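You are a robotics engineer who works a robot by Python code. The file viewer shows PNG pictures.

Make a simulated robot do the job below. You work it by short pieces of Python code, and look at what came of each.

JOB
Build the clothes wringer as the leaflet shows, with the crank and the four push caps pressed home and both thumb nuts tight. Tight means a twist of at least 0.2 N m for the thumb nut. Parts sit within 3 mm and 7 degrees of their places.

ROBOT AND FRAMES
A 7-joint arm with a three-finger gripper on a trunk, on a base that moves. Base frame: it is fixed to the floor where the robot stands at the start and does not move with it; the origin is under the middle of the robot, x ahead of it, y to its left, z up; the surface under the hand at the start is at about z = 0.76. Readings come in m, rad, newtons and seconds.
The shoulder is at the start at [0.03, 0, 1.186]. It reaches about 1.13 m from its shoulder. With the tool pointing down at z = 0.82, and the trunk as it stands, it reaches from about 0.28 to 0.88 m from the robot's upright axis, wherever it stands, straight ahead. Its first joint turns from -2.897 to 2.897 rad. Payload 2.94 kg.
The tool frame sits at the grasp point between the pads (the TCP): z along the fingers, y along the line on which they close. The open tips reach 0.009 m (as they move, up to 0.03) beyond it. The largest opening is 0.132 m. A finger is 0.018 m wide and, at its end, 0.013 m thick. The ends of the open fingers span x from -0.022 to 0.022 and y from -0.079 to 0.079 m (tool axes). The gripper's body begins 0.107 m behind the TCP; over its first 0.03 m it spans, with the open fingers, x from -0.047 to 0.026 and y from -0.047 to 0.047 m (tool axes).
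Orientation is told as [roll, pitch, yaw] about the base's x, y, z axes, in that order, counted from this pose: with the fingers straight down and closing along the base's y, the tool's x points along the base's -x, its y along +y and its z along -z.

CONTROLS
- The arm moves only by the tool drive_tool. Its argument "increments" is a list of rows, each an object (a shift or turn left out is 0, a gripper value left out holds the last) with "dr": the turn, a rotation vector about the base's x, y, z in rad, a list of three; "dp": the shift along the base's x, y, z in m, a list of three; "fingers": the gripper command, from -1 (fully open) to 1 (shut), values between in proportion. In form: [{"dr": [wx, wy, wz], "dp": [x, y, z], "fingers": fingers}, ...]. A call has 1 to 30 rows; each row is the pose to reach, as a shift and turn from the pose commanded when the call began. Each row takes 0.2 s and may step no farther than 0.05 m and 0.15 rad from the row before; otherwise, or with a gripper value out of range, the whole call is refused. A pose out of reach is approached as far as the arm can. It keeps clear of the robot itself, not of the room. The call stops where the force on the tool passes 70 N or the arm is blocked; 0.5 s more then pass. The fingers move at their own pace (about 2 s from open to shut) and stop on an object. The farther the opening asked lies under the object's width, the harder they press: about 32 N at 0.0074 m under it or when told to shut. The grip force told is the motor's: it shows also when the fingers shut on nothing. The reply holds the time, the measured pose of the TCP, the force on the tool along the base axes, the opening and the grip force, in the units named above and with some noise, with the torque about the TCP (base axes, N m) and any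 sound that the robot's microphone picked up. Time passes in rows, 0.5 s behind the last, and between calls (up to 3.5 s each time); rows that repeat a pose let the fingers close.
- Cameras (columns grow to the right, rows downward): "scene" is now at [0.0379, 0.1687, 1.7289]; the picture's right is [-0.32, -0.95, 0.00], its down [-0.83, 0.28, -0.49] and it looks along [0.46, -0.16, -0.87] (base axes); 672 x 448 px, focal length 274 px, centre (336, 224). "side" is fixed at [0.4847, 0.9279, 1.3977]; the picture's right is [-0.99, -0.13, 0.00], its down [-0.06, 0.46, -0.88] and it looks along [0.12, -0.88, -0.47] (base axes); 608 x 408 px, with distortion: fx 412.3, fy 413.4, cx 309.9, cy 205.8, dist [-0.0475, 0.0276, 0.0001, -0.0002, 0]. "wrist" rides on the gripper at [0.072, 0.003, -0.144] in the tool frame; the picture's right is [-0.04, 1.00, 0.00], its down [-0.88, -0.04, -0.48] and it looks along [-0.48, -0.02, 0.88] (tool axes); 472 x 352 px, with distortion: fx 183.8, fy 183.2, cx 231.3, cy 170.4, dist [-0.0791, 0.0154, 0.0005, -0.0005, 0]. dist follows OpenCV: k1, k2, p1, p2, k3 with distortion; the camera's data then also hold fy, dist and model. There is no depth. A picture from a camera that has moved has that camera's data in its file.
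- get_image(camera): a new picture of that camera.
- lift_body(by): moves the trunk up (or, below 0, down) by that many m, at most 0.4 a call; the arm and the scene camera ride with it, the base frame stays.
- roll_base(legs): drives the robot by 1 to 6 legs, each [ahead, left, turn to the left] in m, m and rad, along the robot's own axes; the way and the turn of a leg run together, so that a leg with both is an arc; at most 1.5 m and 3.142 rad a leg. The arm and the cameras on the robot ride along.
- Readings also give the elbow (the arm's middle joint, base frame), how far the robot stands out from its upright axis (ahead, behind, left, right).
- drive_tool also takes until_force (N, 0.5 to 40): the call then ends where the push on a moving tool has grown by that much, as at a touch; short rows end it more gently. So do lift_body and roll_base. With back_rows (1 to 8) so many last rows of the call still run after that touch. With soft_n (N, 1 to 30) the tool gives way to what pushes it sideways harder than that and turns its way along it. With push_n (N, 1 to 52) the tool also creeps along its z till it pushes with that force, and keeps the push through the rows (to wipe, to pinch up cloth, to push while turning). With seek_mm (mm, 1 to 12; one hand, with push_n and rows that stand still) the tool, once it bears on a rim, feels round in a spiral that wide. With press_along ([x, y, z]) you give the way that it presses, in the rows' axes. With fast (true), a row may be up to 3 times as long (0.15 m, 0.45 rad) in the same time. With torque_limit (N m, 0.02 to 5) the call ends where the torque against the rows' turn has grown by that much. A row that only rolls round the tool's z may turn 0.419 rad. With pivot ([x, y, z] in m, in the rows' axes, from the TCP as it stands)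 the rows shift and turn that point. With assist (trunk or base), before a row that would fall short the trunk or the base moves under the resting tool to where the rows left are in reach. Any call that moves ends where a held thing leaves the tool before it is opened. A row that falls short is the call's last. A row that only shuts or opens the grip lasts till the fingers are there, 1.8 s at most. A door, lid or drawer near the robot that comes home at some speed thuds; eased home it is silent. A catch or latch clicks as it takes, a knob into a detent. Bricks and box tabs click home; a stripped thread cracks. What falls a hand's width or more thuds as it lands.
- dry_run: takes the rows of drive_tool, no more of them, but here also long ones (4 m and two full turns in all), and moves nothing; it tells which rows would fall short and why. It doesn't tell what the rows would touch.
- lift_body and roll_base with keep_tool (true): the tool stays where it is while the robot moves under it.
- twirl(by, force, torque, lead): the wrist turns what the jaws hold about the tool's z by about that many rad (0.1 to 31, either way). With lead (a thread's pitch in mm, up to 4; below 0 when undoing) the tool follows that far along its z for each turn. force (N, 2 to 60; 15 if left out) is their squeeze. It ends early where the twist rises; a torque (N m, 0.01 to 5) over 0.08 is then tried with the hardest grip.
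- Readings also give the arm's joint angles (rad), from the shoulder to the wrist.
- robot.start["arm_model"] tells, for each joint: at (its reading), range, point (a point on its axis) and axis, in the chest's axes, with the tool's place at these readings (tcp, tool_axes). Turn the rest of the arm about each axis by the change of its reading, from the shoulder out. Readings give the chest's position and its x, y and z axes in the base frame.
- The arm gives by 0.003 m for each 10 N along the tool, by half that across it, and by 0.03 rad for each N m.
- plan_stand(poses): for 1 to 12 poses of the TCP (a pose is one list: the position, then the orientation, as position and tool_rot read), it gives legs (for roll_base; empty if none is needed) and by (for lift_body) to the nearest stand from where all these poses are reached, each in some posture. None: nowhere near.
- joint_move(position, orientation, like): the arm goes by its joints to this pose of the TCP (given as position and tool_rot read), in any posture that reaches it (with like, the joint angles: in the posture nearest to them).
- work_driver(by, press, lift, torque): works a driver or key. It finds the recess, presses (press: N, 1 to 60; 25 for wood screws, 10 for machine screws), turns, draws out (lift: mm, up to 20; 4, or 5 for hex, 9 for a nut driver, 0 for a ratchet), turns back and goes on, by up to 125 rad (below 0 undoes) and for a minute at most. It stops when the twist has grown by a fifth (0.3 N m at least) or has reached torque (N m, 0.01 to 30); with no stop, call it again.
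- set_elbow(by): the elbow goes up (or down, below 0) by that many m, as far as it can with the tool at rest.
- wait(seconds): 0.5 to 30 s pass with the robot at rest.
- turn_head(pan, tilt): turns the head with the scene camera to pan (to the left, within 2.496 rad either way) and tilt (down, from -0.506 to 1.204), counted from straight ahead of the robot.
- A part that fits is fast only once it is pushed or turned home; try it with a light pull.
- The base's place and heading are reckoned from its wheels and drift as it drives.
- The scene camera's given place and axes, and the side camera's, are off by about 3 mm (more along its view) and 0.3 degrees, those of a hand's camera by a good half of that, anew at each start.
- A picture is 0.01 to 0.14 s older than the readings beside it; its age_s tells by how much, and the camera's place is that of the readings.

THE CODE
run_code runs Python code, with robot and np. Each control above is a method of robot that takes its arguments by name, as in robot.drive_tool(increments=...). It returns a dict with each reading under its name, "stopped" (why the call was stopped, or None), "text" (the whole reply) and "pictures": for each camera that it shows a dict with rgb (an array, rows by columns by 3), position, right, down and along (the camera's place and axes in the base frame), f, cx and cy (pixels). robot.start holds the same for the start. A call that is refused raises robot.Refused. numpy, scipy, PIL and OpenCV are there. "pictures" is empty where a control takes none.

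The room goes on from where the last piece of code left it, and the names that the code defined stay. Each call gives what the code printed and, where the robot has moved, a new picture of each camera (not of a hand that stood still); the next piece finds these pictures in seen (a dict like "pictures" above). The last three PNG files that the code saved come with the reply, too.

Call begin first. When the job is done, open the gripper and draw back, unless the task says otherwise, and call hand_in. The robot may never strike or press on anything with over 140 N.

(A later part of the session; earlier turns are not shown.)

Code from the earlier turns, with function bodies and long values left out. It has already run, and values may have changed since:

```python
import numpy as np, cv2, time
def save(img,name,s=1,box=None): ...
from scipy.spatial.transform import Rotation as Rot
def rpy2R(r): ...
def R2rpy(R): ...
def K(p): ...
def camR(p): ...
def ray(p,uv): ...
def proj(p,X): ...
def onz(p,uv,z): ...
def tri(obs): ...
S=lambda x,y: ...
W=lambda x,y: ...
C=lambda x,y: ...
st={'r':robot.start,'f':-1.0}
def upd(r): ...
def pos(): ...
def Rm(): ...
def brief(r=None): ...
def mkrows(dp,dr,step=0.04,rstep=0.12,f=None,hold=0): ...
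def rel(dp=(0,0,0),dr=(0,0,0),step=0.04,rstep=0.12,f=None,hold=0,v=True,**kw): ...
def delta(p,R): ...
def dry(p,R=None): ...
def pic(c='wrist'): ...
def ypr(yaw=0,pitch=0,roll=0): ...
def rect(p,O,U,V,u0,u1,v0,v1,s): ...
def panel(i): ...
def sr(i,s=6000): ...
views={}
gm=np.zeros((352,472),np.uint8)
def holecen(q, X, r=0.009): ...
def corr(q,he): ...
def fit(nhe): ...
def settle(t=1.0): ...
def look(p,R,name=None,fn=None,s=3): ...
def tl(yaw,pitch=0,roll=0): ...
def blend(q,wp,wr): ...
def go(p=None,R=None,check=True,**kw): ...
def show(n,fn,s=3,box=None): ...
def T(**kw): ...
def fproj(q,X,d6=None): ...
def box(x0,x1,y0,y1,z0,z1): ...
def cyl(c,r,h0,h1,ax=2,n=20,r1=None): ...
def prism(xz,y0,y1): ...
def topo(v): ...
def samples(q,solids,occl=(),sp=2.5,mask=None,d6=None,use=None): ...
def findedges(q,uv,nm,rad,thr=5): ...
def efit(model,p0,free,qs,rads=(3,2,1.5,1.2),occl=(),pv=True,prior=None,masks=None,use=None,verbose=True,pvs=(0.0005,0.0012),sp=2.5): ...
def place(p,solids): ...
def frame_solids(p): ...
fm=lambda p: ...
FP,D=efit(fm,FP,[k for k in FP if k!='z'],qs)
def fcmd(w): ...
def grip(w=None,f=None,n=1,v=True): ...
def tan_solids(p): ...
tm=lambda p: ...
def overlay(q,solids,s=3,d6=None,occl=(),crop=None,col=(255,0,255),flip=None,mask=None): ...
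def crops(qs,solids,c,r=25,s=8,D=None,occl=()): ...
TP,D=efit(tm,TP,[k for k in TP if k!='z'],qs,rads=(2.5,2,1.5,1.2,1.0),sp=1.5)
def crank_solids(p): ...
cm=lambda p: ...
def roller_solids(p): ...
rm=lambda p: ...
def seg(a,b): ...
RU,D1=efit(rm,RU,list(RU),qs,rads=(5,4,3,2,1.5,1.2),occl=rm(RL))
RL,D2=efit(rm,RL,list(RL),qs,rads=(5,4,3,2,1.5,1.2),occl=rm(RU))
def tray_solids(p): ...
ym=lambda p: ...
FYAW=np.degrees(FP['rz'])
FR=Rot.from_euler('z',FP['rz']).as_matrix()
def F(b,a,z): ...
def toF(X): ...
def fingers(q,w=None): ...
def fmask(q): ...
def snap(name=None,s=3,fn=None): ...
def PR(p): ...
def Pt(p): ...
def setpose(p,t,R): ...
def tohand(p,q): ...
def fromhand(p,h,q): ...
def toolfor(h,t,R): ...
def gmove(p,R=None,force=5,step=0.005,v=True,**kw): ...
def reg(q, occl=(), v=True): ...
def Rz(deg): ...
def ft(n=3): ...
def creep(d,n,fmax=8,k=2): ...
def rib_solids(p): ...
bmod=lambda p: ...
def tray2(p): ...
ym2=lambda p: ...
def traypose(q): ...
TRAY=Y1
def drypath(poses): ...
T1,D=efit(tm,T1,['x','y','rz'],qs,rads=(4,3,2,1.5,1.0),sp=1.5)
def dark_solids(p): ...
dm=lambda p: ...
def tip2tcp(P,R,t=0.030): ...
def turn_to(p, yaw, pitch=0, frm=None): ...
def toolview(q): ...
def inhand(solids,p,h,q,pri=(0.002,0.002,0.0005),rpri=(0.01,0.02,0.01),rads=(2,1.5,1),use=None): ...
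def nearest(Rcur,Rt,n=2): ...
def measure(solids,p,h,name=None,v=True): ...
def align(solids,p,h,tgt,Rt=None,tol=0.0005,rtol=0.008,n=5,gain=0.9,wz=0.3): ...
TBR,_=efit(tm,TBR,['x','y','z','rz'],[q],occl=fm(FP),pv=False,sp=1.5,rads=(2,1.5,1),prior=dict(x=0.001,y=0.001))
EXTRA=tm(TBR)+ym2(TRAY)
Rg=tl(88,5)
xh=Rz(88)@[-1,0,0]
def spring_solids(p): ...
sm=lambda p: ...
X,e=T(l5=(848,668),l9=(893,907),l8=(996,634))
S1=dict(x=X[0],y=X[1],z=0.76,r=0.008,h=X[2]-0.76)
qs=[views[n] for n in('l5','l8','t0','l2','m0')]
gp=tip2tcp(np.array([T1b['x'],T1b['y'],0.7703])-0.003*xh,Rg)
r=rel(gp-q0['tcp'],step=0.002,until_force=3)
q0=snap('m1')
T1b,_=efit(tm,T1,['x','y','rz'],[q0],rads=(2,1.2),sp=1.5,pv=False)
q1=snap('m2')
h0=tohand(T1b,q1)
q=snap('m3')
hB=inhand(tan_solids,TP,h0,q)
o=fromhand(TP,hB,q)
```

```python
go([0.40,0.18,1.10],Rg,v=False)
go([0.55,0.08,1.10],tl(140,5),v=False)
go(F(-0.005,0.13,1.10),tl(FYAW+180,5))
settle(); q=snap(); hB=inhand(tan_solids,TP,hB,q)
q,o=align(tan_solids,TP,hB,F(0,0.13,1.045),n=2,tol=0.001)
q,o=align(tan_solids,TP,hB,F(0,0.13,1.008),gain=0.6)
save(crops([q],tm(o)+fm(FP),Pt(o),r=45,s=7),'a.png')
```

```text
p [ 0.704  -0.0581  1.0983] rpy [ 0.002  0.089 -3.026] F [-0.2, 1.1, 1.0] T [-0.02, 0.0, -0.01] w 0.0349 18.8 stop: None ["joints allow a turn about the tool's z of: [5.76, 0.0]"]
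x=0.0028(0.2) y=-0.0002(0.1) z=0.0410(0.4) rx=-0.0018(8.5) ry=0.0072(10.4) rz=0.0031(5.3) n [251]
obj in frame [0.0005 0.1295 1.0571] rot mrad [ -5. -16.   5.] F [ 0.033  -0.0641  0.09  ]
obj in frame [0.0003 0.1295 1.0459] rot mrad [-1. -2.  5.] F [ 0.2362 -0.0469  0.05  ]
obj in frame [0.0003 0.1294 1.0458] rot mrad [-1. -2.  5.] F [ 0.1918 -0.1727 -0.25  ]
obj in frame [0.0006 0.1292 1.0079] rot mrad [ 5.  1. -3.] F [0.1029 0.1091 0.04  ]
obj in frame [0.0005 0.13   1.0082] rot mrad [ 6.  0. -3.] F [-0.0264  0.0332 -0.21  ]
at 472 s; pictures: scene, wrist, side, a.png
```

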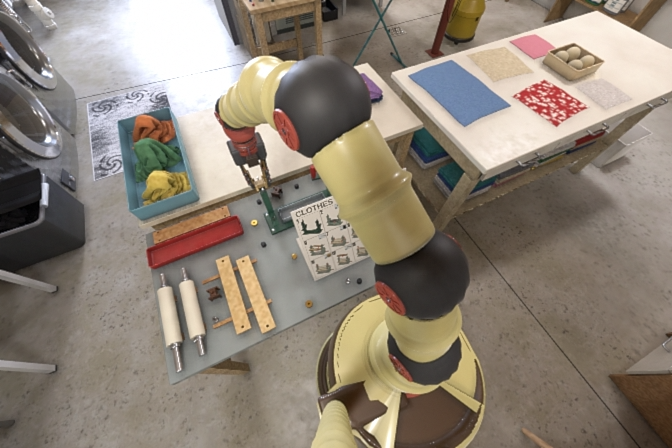

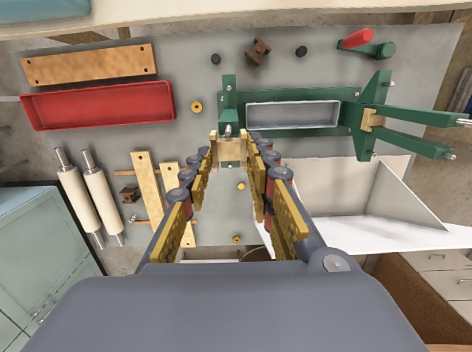

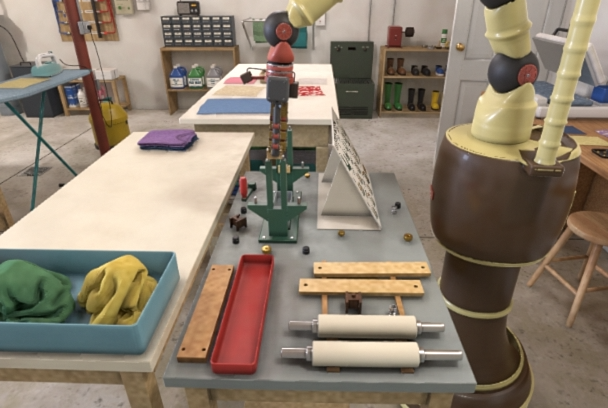

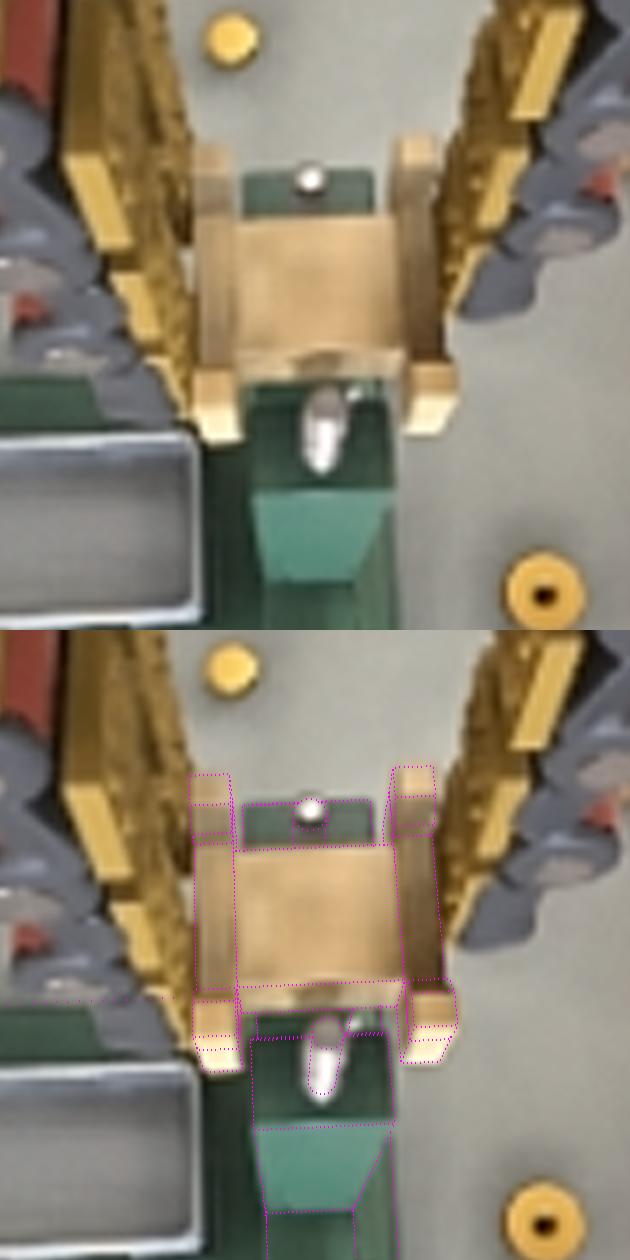

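```python
def descend(solids,p,h,stages):
    o=fromhand(p,h,st['q'])
    for z,step,f in stages:
        r=rel([0,0,z-o['z']],step=step,until_force=f,v=False); q,o=measure(solids,p,h)
        if r['stopped']: return False,q,o
    return True,q,o
ok,q,o=descend(tan_solids,TP,hB,[(0.983,0.002,5),(0.93,0.004,6),(0.895,0.004,6),(0.8725,0.0015,4)])
assert ok
grip(0.048,n=2)
rel([0,0,0.03],step=0.01,v=False); rel([0,0,0.15],step=0.03,v=False)
turn_to(F(0,0,1.09),FYAW+90,0,frm=FYAW+180)
q=look(F(0,0.0,0.97),tl(FYAW+90,0),'k6'); q=reg(q,occl=EXTRA)
TBL=setpose(TP,F(0,0.13,0.8585),FR)
TBL,_=efit(tm,TBL,['x','y','z','rz'],[q],occl=fm(FP),pv=False,sp=1.5,rads=(2,1.5,1),prior=dict(x=0.001,y=0.001)); print(toF(Pt(TBL)))
save(crops([q],tm(TBL),Pt(TBL),r=35,s=8,occl=fm(FP)),'a.png')
EXTRA=tm(TBR)+tm(TBL)+ym2(TRAY)
```

```text
obj in frame [0.0003 0.1303 0.9827] rot mrad [ 6.  3. -3.] F [-2.4003  0.2215  0.05  ]
obj in frame [0.0001 0.1306 0.9307] rot mrad [ 6.  1. -3.] F [ 0.2983  0.0568 -0.06  ]
obj in frame [-0.0011  0.1308  0.8943] rot mrad [ 2.  4. -2.] F [ 0.0704 -1.6887 -0.6   ]
obj in frame [-0.0005  0.1309  0.8733] rot mrad [ 2.  3. -2.] F [-0.0396 -0.9717 -0.31  ]
p [ 0.7056 -0.0564  0.9152] rpy [-0.006  0.069 -3.038] F [0.3, 0.3, -0.1] T [-0.03, 0.02, 0.02] w 0.0483 0.1 stop: None ['mean force: [0.07, -0.32, -0.1]', "joints allow a turn about the tool's z of: [5.76, 0.0]"]
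reg dTCP mm [ 0.6 -0.9  0.2] mrad [-0.4 -0.3 -1.5]
x=0.7113(0.3) y=-0.0573(0.9) z=0.8606(1.2) rz=0.1241(20.0) n [129]
[0.0001 0.1297 0.8606]
at 496 s; pictures: scene, wrist, side, a.png
```

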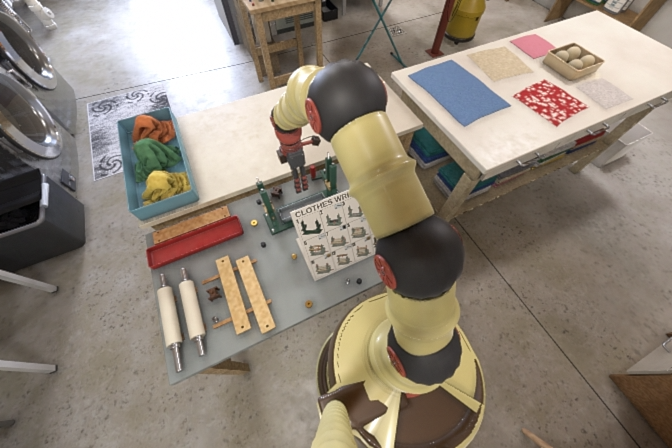

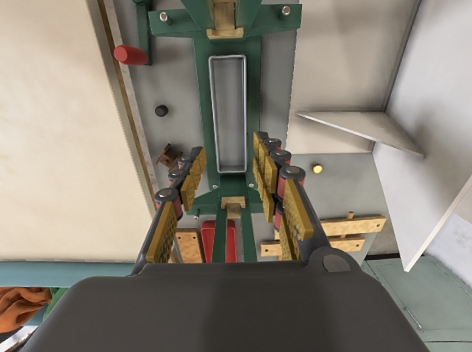

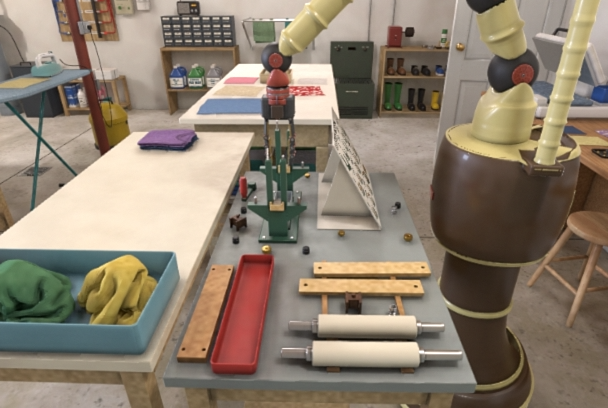

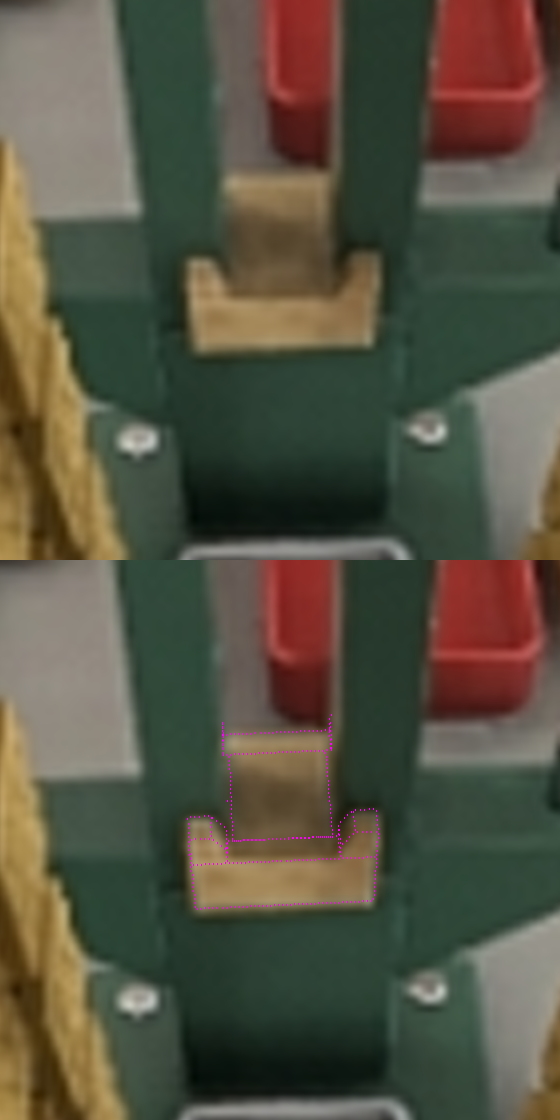

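```python
go(F(0,0,1.10),tl(FYAW+90),v=False)
go([0.50,0.25,1.10],tl(30),v=False)
grip(0.056,v=False)
ya=np.degrees(RL['rz'])+90; ax=Rz(ya)@[1,0,0]
gp=np.array([RL['x'],RL['y'],0.799])-0.008*ax
q=look(gp+[0,0,0.055],tl(ya),'r0')
R1,_=efit(rm,RL,['x','y','rz'],[q],rads=(3,2,1.2),pv=False,occl=rm(RU))
save(overlay(q,rm(R1)+rm(RU),3),'a.png')
```

```text
x=0.4561(0.2) y=0.3616(0.1) rz=-1.4588(1.4) n [217]
at 506 s; pictures: scene, wrist, side, a.png
```

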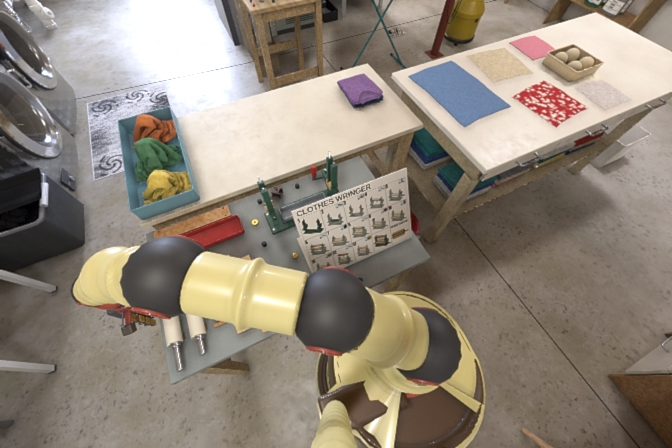

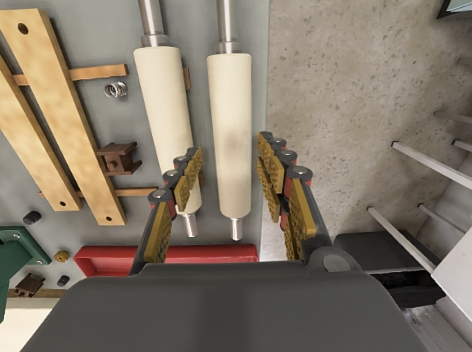

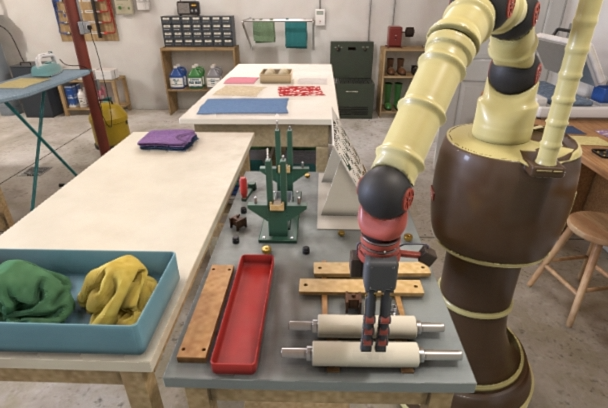

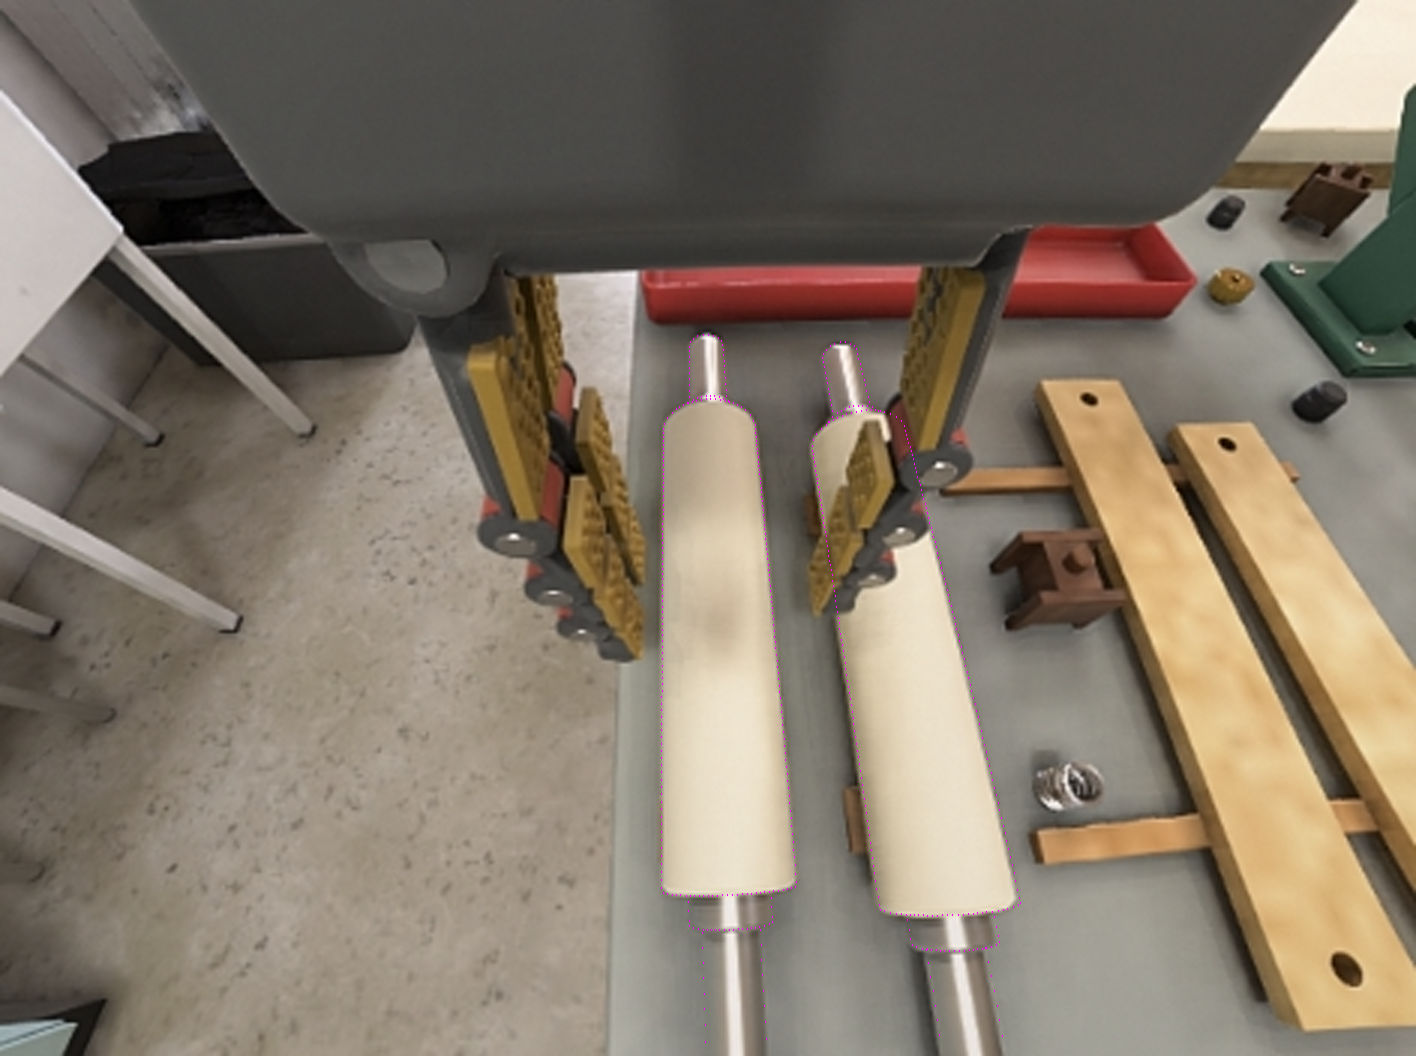

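```python
gp=np.array([R1['x'],R1['y'],0.799])-0.006*ax
r=rel(gp-q['tcp'],Rot.from_matrix(tl(ya)@q['R'].T).as_rotvec(),step=0.004,until_force=4); assert not r['stopped']
settle(); q0=snap('r1'); print(q0['tcp']-gp)
R1,_=efit(rm,RL,['x','y','rz'],[q0],rads=(2,1.2),pv=False,occl=rm(RU))
grip(f=1,n=2); settle(); q1=snap('r2')
h0=tohand(R1,q1); h0[0][1]=-0.0003; print(h0)
rel([0,0,0.04],step=0.005); f,t=ft(); print(f@FR.T,t@FR.T); q=snap('r3')
hR=inhand(roller_solids,RL,h0,q,rpri=(0.001,0.03,0.01)); o=fromhand(RL,hR,q)
save(overlay(q,rm(o),3,mask=q['mask']),'a.png')
```

```text
p [0.4506 0.36   0.7974] rpy [ 0.003 -0.001  0.11 ] F [0.6, -0.5, 0.3] T [0.0, 0.04, 0.0] w 0.0565 0.1 stop: None ["joints allow a turn about the tool's z of: [1.92, -3.84]"]
[ 0.0007  0.0001 -0.0013]
x=0.4564(0.2) y=0.3606(0.1) rz=-1.4597(1.1) n [215]
p [0.4509 0.3599 0.7977] rpy [-0.005 -0.005  0.117] F [3.0, -1.5, 1.1] T [-0.08, 0.33, 0.0] w 0.0451 31.2 stop: None ['mean force: [0.66, -1.05, 0.6]', "joints allow a turn about the tool's z of: [1.92, -3.84]"]
(array([-0.0057, -0.0003,  0.0166]), array([[ 0.0073, -1.    , -0.0047],
       [-1.    , -0.0072, -0.0051],
       [ 0.0051,  0.0048, -1.    ]]))
p [0.4501 0.3609 0.8382] rpy [-0.003 -0.003  0.116] F [0.0, 0.0, -10.0] T [0.03, 0.03, 0.01] w 0.0451 30.9 stop: None ["joints allow a turn about the tool's z of: [1.92, -3.84]"]
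[-0.16   -0.1733 -9.3   ] [-0.0067  0.0433  0.02  ]
x=-0.0056(0.1) y=-0.0004(0.1) z=0.0170(0.3) rx=-0.0000(1.0) ry=-0.0007(4.2) rz=-0.0050(1.1) n [228]
at 516 s; pictures: scene, wrist, side, a.png
```

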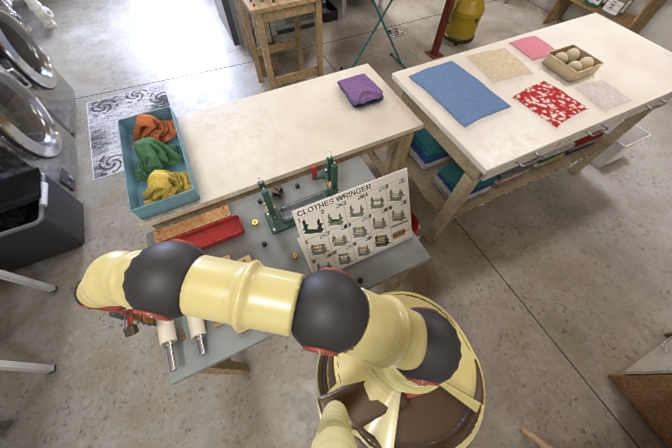

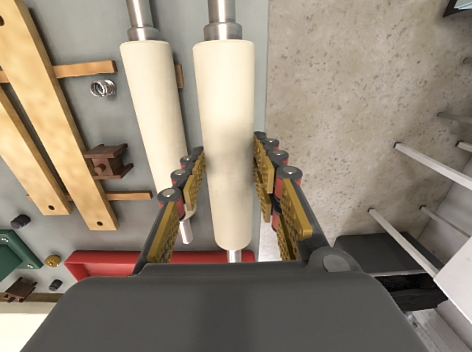

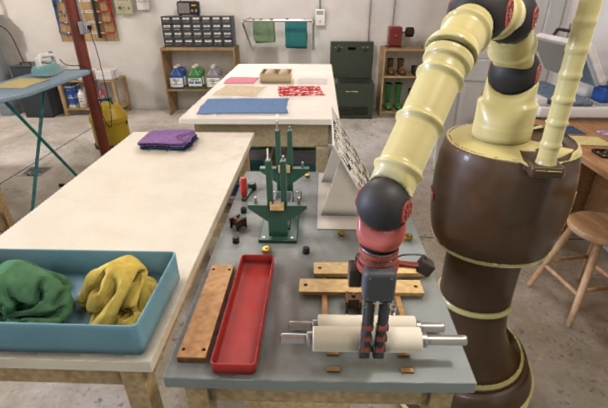

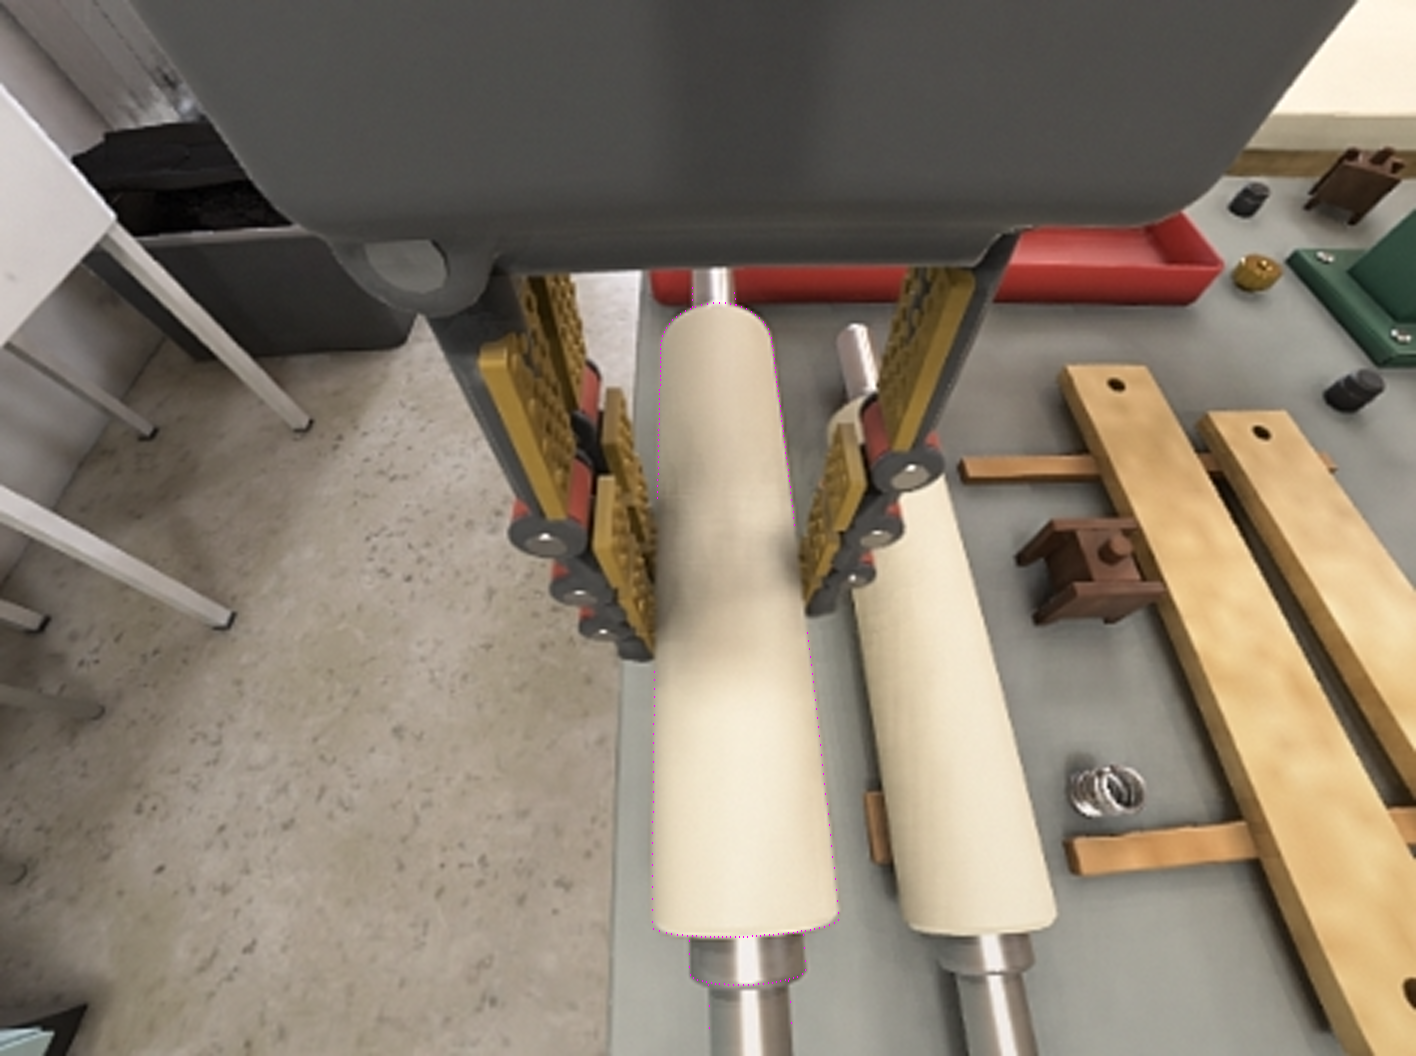

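```python
go([0.47,0.33,1.12],tl(ya),v=False,step=0.025)
go([0.60,0.08,1.12],tl(70),v=False,step=0.025,rstep=0.08)
go(F(0,-0.0056,1.12),tl(FYAW+90),step=0.025,rstep=0.08)
settle(); q=snap(); hR=inhand(roller_solids,RL,hR,q,rpri=(0.001,0.03,0.01))
print(PR(fromhand(RL,hR,q)))
q,o=align(roller_solids,RL,hR,F(0,0,1.055),n=3,tol=0.001,rtol=0.004)
q,o=align(roller_solids,RL,hR,F(0,0,1.016),gain=0.6,rtol=0.004,tol=0.0006)
save(overlay(q,rm(o)+fm(FP),3,mask=q['mask']),'a.png')
s_=pic('side'); save(s_['rgb'],'b.png',6,(230,80,350,240))
```

```text
p [ 0.7267 -0.1905  1.1217] rpy [0.003 0.001 1.683] F [-0.2, 1.3, -8.5] T [-0.07, 0.01, -0.07] w 0.0451 30.9 stop: None ["joints allow a turn about the tool's z of: [4.538, -1.396]"]
x=-0.0057(0.1) y=-0.0004(0.1) z=0.0167(0.3) rx=0.0000(1.0) ry=0.0040(3.9) rz=0.0001(1.1) n [229]
[[ 0.994  -0.1094  0.0089]
 [ 0.1093  0.994   0.0079]
 [-0.0097 -0.0069  0.9999]]
obj in frame [0.0014 0.0001 1.1038] rot mrad [-7.  9. -4.] F [ 0.0266  0.0574 -9.09  ]
obj in frame [0.0013 0.0011 1.0561] rot mrad [ 1. -1. -4.] F [ 0.1042 -0.3238 -9.51  ]
obj in frame [-0.0001  0.0001  1.0556] rot mrad [0. 0. 5.] F [ 0.2066  0.047  -8.99  ]
obj in frame [0.     0.0002 1.0556] rot mrad [0. 0. 5.] F [-0.2267 -0.1354 -9.36  ]
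obj in frame [-0.      0.0001  1.0556] rot mrad [0. 0. 4.] F [ 0.0347  0.2175 -9.39  ]
obj in frame [-0.     -0.0004  1.0135] rot mrad [-1. -1. -4.] F [ 0.0422  0.1059 -9.    ]
obj in frame [-0.0005 -0.0002  1.0159] rot mrad [-2. -1. -4.] F [-0.1492 -0.0737 -9.55  ]
obj in frame [-0.0006 -0.0002  1.016 ] rot mrad [-2. -1. -4.] F [ 0.0521  0.1048 -9.68  ]
obj in frame [-0.0004  0.0003  1.0159] rot mrad [ 3. -2.  5.] F [ 0.0054 -0.0409 -9.34  ]
obj in frame [0.0006 0.0001 1.0165] rot mrad [ 3.  2. -2.] F [-0.105  -0.0384 -9.14  ]
at 539 s; pictures: scene, wrist, side, a.png, b.png
```

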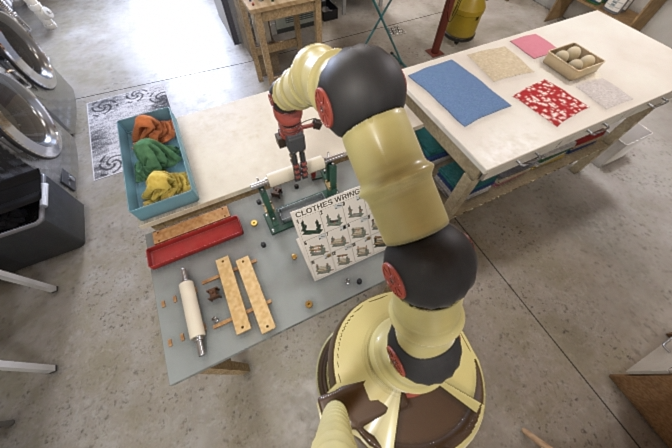

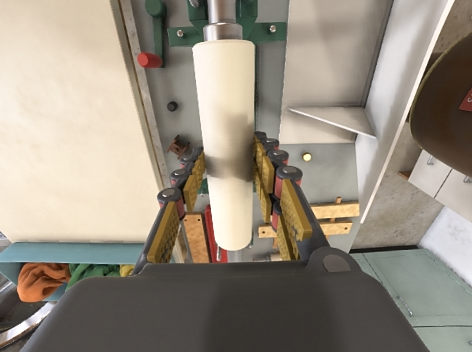

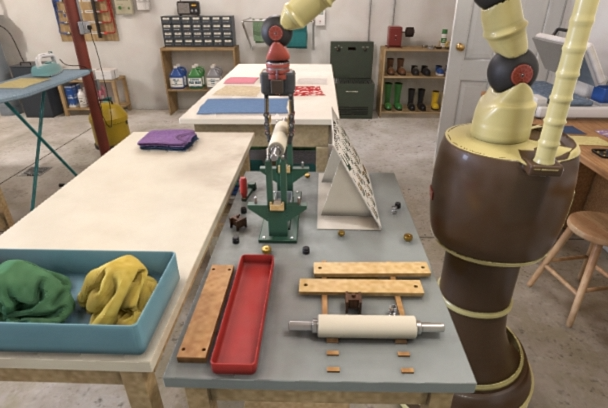

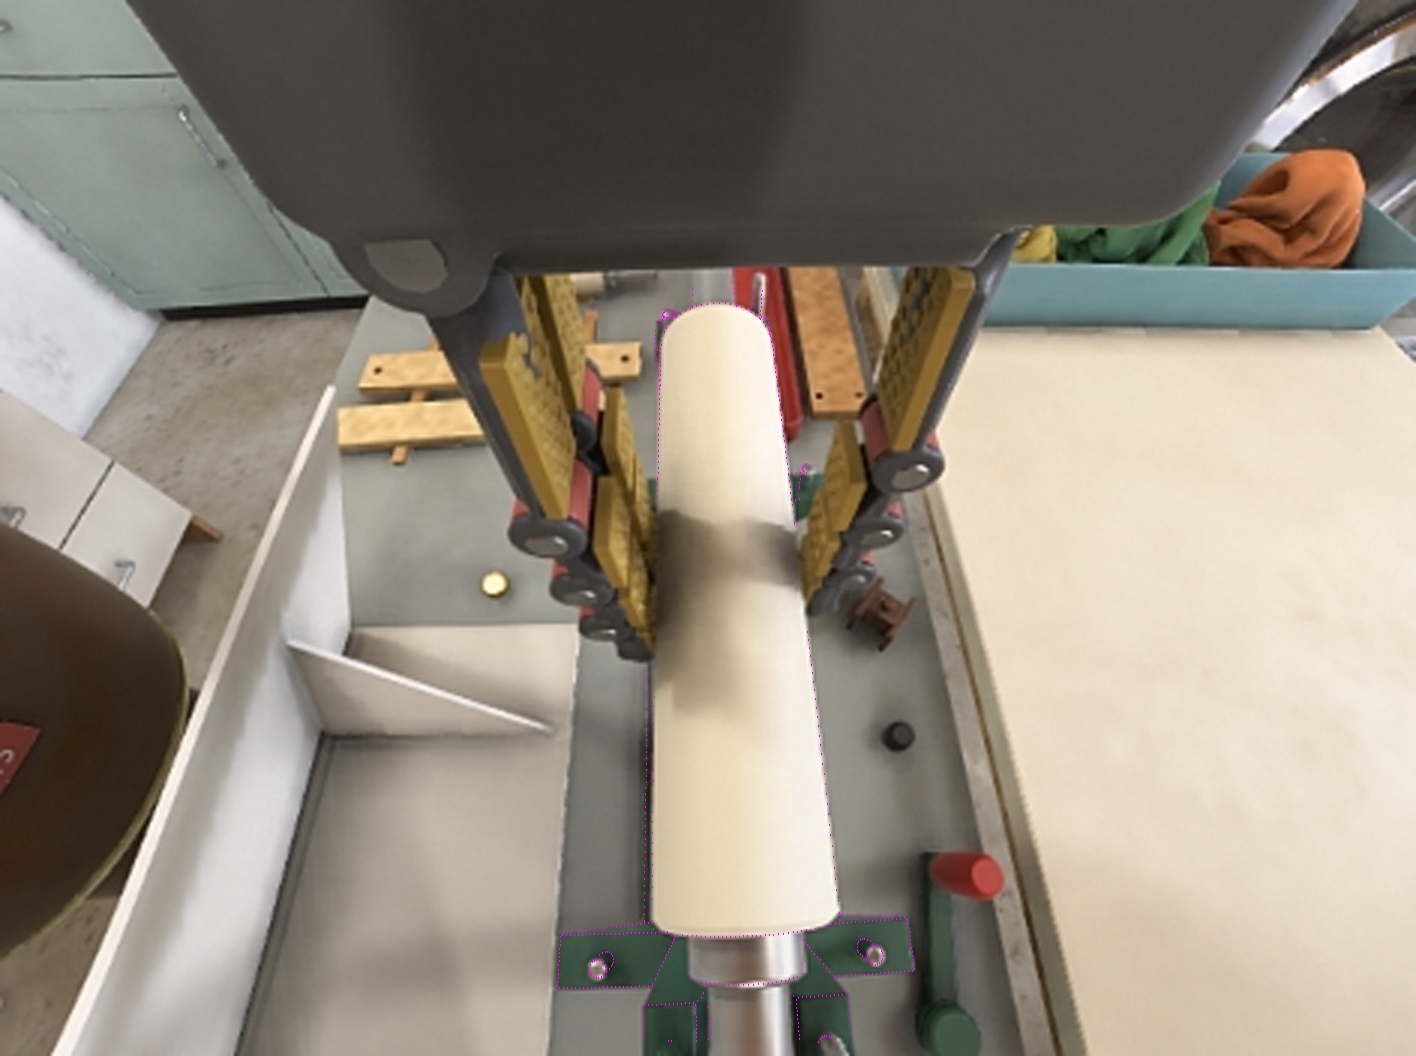

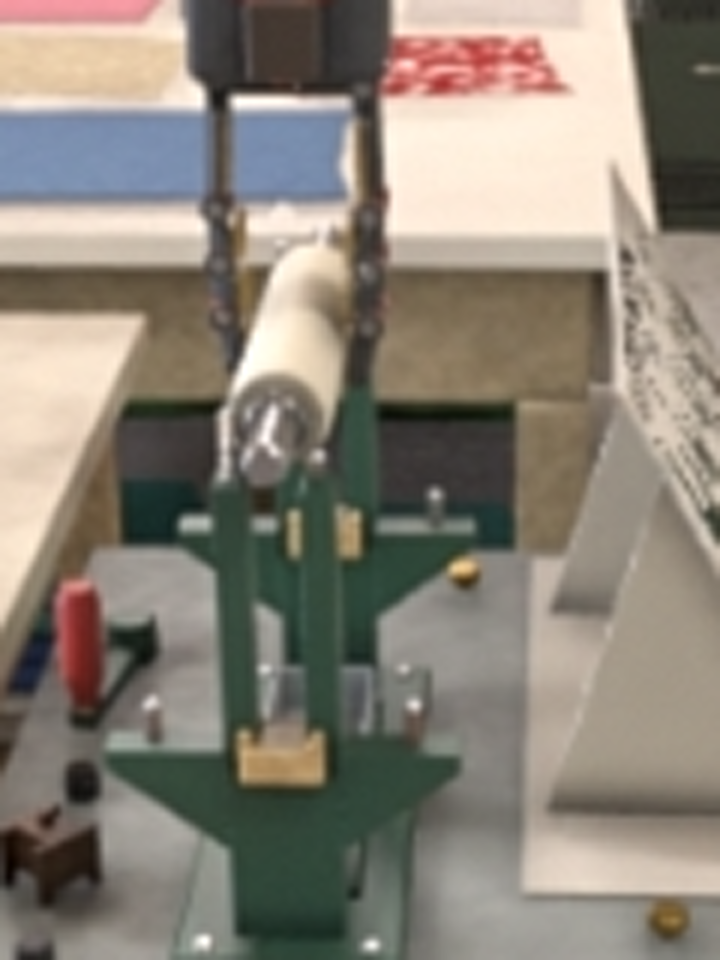

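```python
ok,q,o=descend(roller_solids,RL,hR,[(0.985,0.002,6),(0.94,0.004,6),(0.902,0.004,6)])
print(ok,ft())
save(overlay(q,rm(o)+fm(FP)+EXTRA,3,mask=q['mask']),'a.png')
```

```text
obj in frame [-0.0001 -0.0001  0.9851] rot mrad [ 2. -1. -2.] F [-0.0442 -0.0352 -9.26  ]
obj in frame [-0.0002 -0.0001  0.9391] rot mrad [ 2. -1. -2.] F [ 0.0184 -0.1933 -9.19  ]
obj in frame [-0.     -0.0004  0.9025] rot mrad [ 3. -1. -2.] F [ 0.0129 -0.1524 -9.26  ]
True (array([ 0.2021,  0.0073, -9.2733]), array([-0.0302,  0.0001, -0.0067]))
at 552 s; pictures: scene, wrist, side, a.png
```

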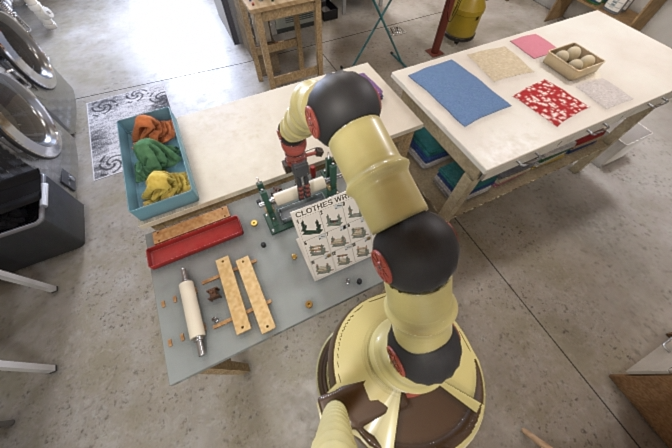

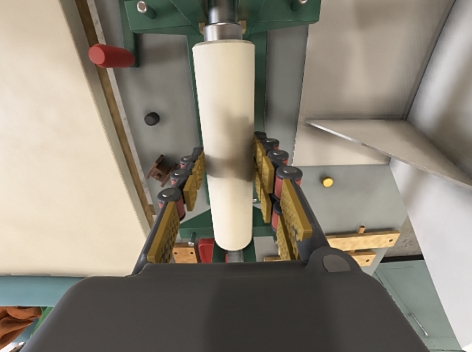

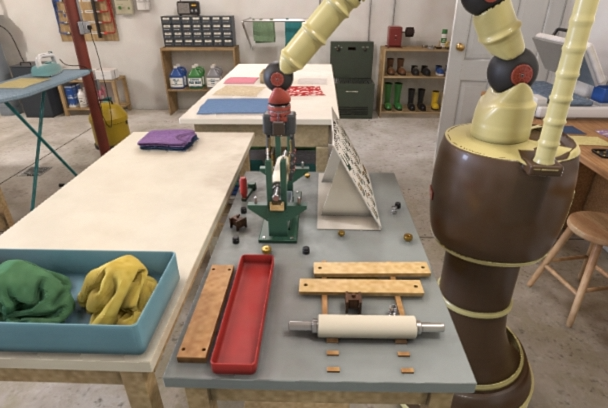

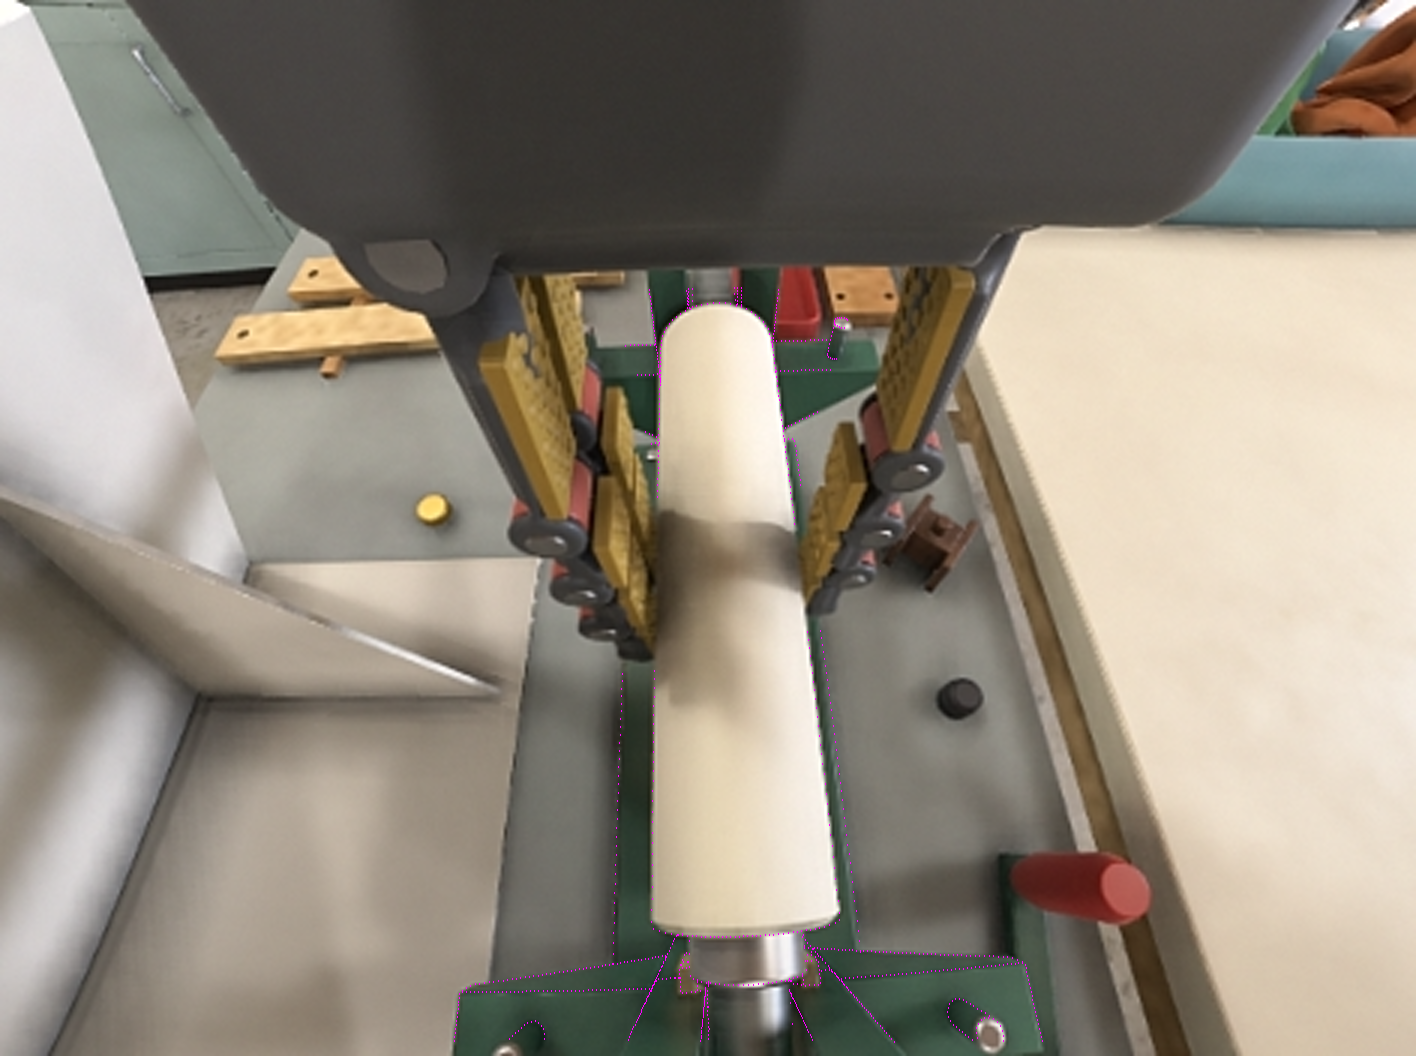

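```python
ok,q,o=descend(roller_solids,RL,hR,[(0.878,0.001,6)])
creep([0,0,-0.001],1,100)
for i in range(5):
    f,t=ft(2)
    if f[2]>-1.5: break
    creep([0,0,-0.001],1,100)
q,o=measure(roller_solids,RL,hR)
```

```text
p [ 0.7272 -0.1922  0.9012] rpy [-0.003 -0.005  1.683] F [0.5, -0.5, -6.3] T [-0.17, -0.04, -0.01] w 0.0451 31.5 stop: stopped in row 22: the force on the tool changed by as much as was asked; the commanded pose now lies on the row's line, as far along as the tool got ["joints allow a turn about the tool's z of: [4.538, -1.396]", "stopped in row 22: the force on the tool changed by as much as was asked; the commanded pose now lies on the row's line, as far along as the tool got"]
obj in frame [-0.0002 -0.0006  0.8848] rot mrad [-4. -1. -1.] F [ 0.6419  0.1588 -6.69  ]
[-0.0013 -0.0059  0.9022] F [-1.5  1.1 -4.1] T [-0.19  0.03 -0.06]
[-0.0011 -0.0059  0.9022] F [-0.5  0.6 -4. ] T [-0.2  -0.01 -0.05]
[-0.0012 -0.0058  0.9022] F [-0.3 -0.7 -1.4] T [-0.18  0.   -0.03]
obj in frame [-0.0001 -0.0005  0.8849] rot mrad [-5. -1. -3.] F [ 0.1717 -0.261  -0.95  ]
at 566 s; pictures: scene, wrist, side
```

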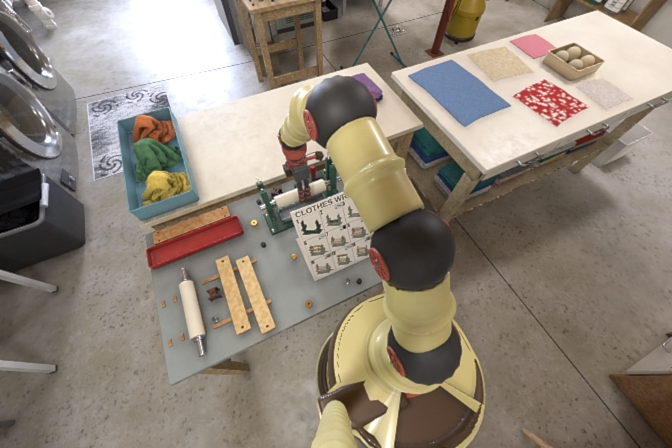

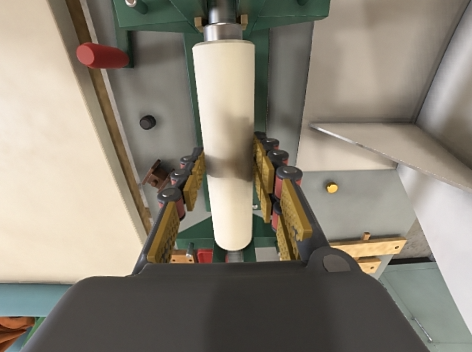

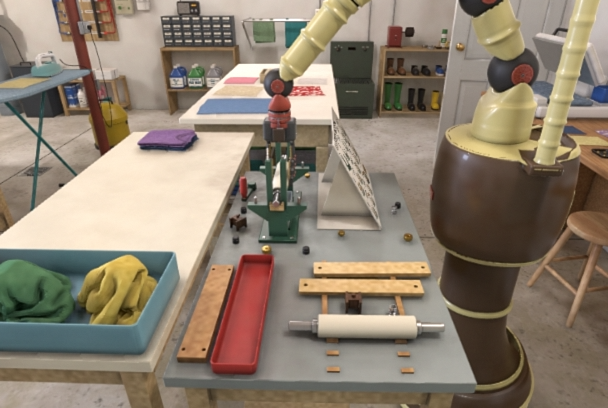

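```python
grip(0.066,n=2); rel([0,0,0.07],step=0.02,v=False); grip(f=-1,v=False)
qa=look(F(0.0,0,0.98),tl(FYAW,5),'r5')
go(F(0,0,1.10),tl(FYAW),v=False)
go(F(0,-0.27,1.10),tl(FYAW),v=False)
qb=look(F(0.01,-0.27,0.92),tl(FYAW,0),'r6')
qc=look(F(0.0,-0.24,0.92),tl(FYAW+90,-15),'r7')
qd=look(F(0.0,-0.23,0.87),tl(FYAW+90,-35),'r8')
RLp=setpose(RL,F(0,0,0.8845),FR)
qs=[reg(q,occl=rm(RLp)+EXTRA) for q in(qa,qb,qc,qd)]
RLp,_=efit(rm,RLp,['x','y','z','rx','rz','rs','l2'],qs,rads=(2,1.5,1),pv=False,occl=fm(FP)+EXTRA,sp=1.5); print(toF(Pt(RLp)),RLp['rz']-FP['rz'])
save(crops(qs[1:],rm(RLp),F(0,-0.165,0.8845),r=40,s=6,occl=fm(FP)+EXTRA),'a.png')
save(overlay(qs[0],rm(RLp),3,occl=fm(FP)+EXTRA,mask=gm),'b.png')
```

```text
p [ 0.7247 -0.1917  0.9021] rpy [-0.001 -0.006  1.685] F [-0.2, 0.4, 0.6] T [-0.02, 0.01, 0.0] w 0.0654 0.1 stop: None ['mean force: [-0.03, 0.1, -1.94]', "joints allow a turn about the tool's z of: [4.538, -1.396]"]
reg dTCP mm [-0.1  0.5  0.1] mrad [ 0.6 -1.7 -1.1]
reg dTCP mm [0.1 0.1 0. ] mrad [-3.1 -2.   0.2]
reg dTCP mm [-0.5 -0.4  0.6] mrad [ 0.3 -0.3  1.3]
reg dTCP mm [ 0.7 -0.9 -0.1] mrad [ 0.3 -1.6  0.1]
x=0.7274(0.1) y=-0.1865(0.3) z=0.8832(0.3) rx=0.0074(3.1) rz=0.1137(1.2) rs=0.0098(0.1) l2=0.1810(0.6) n [221, 107, 62, 69]
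[ 0.0015 -0.0005  0.8832] 0.000960420978631818
at 587 s; pictures: scene, wrist, side, a.png, b.png
```

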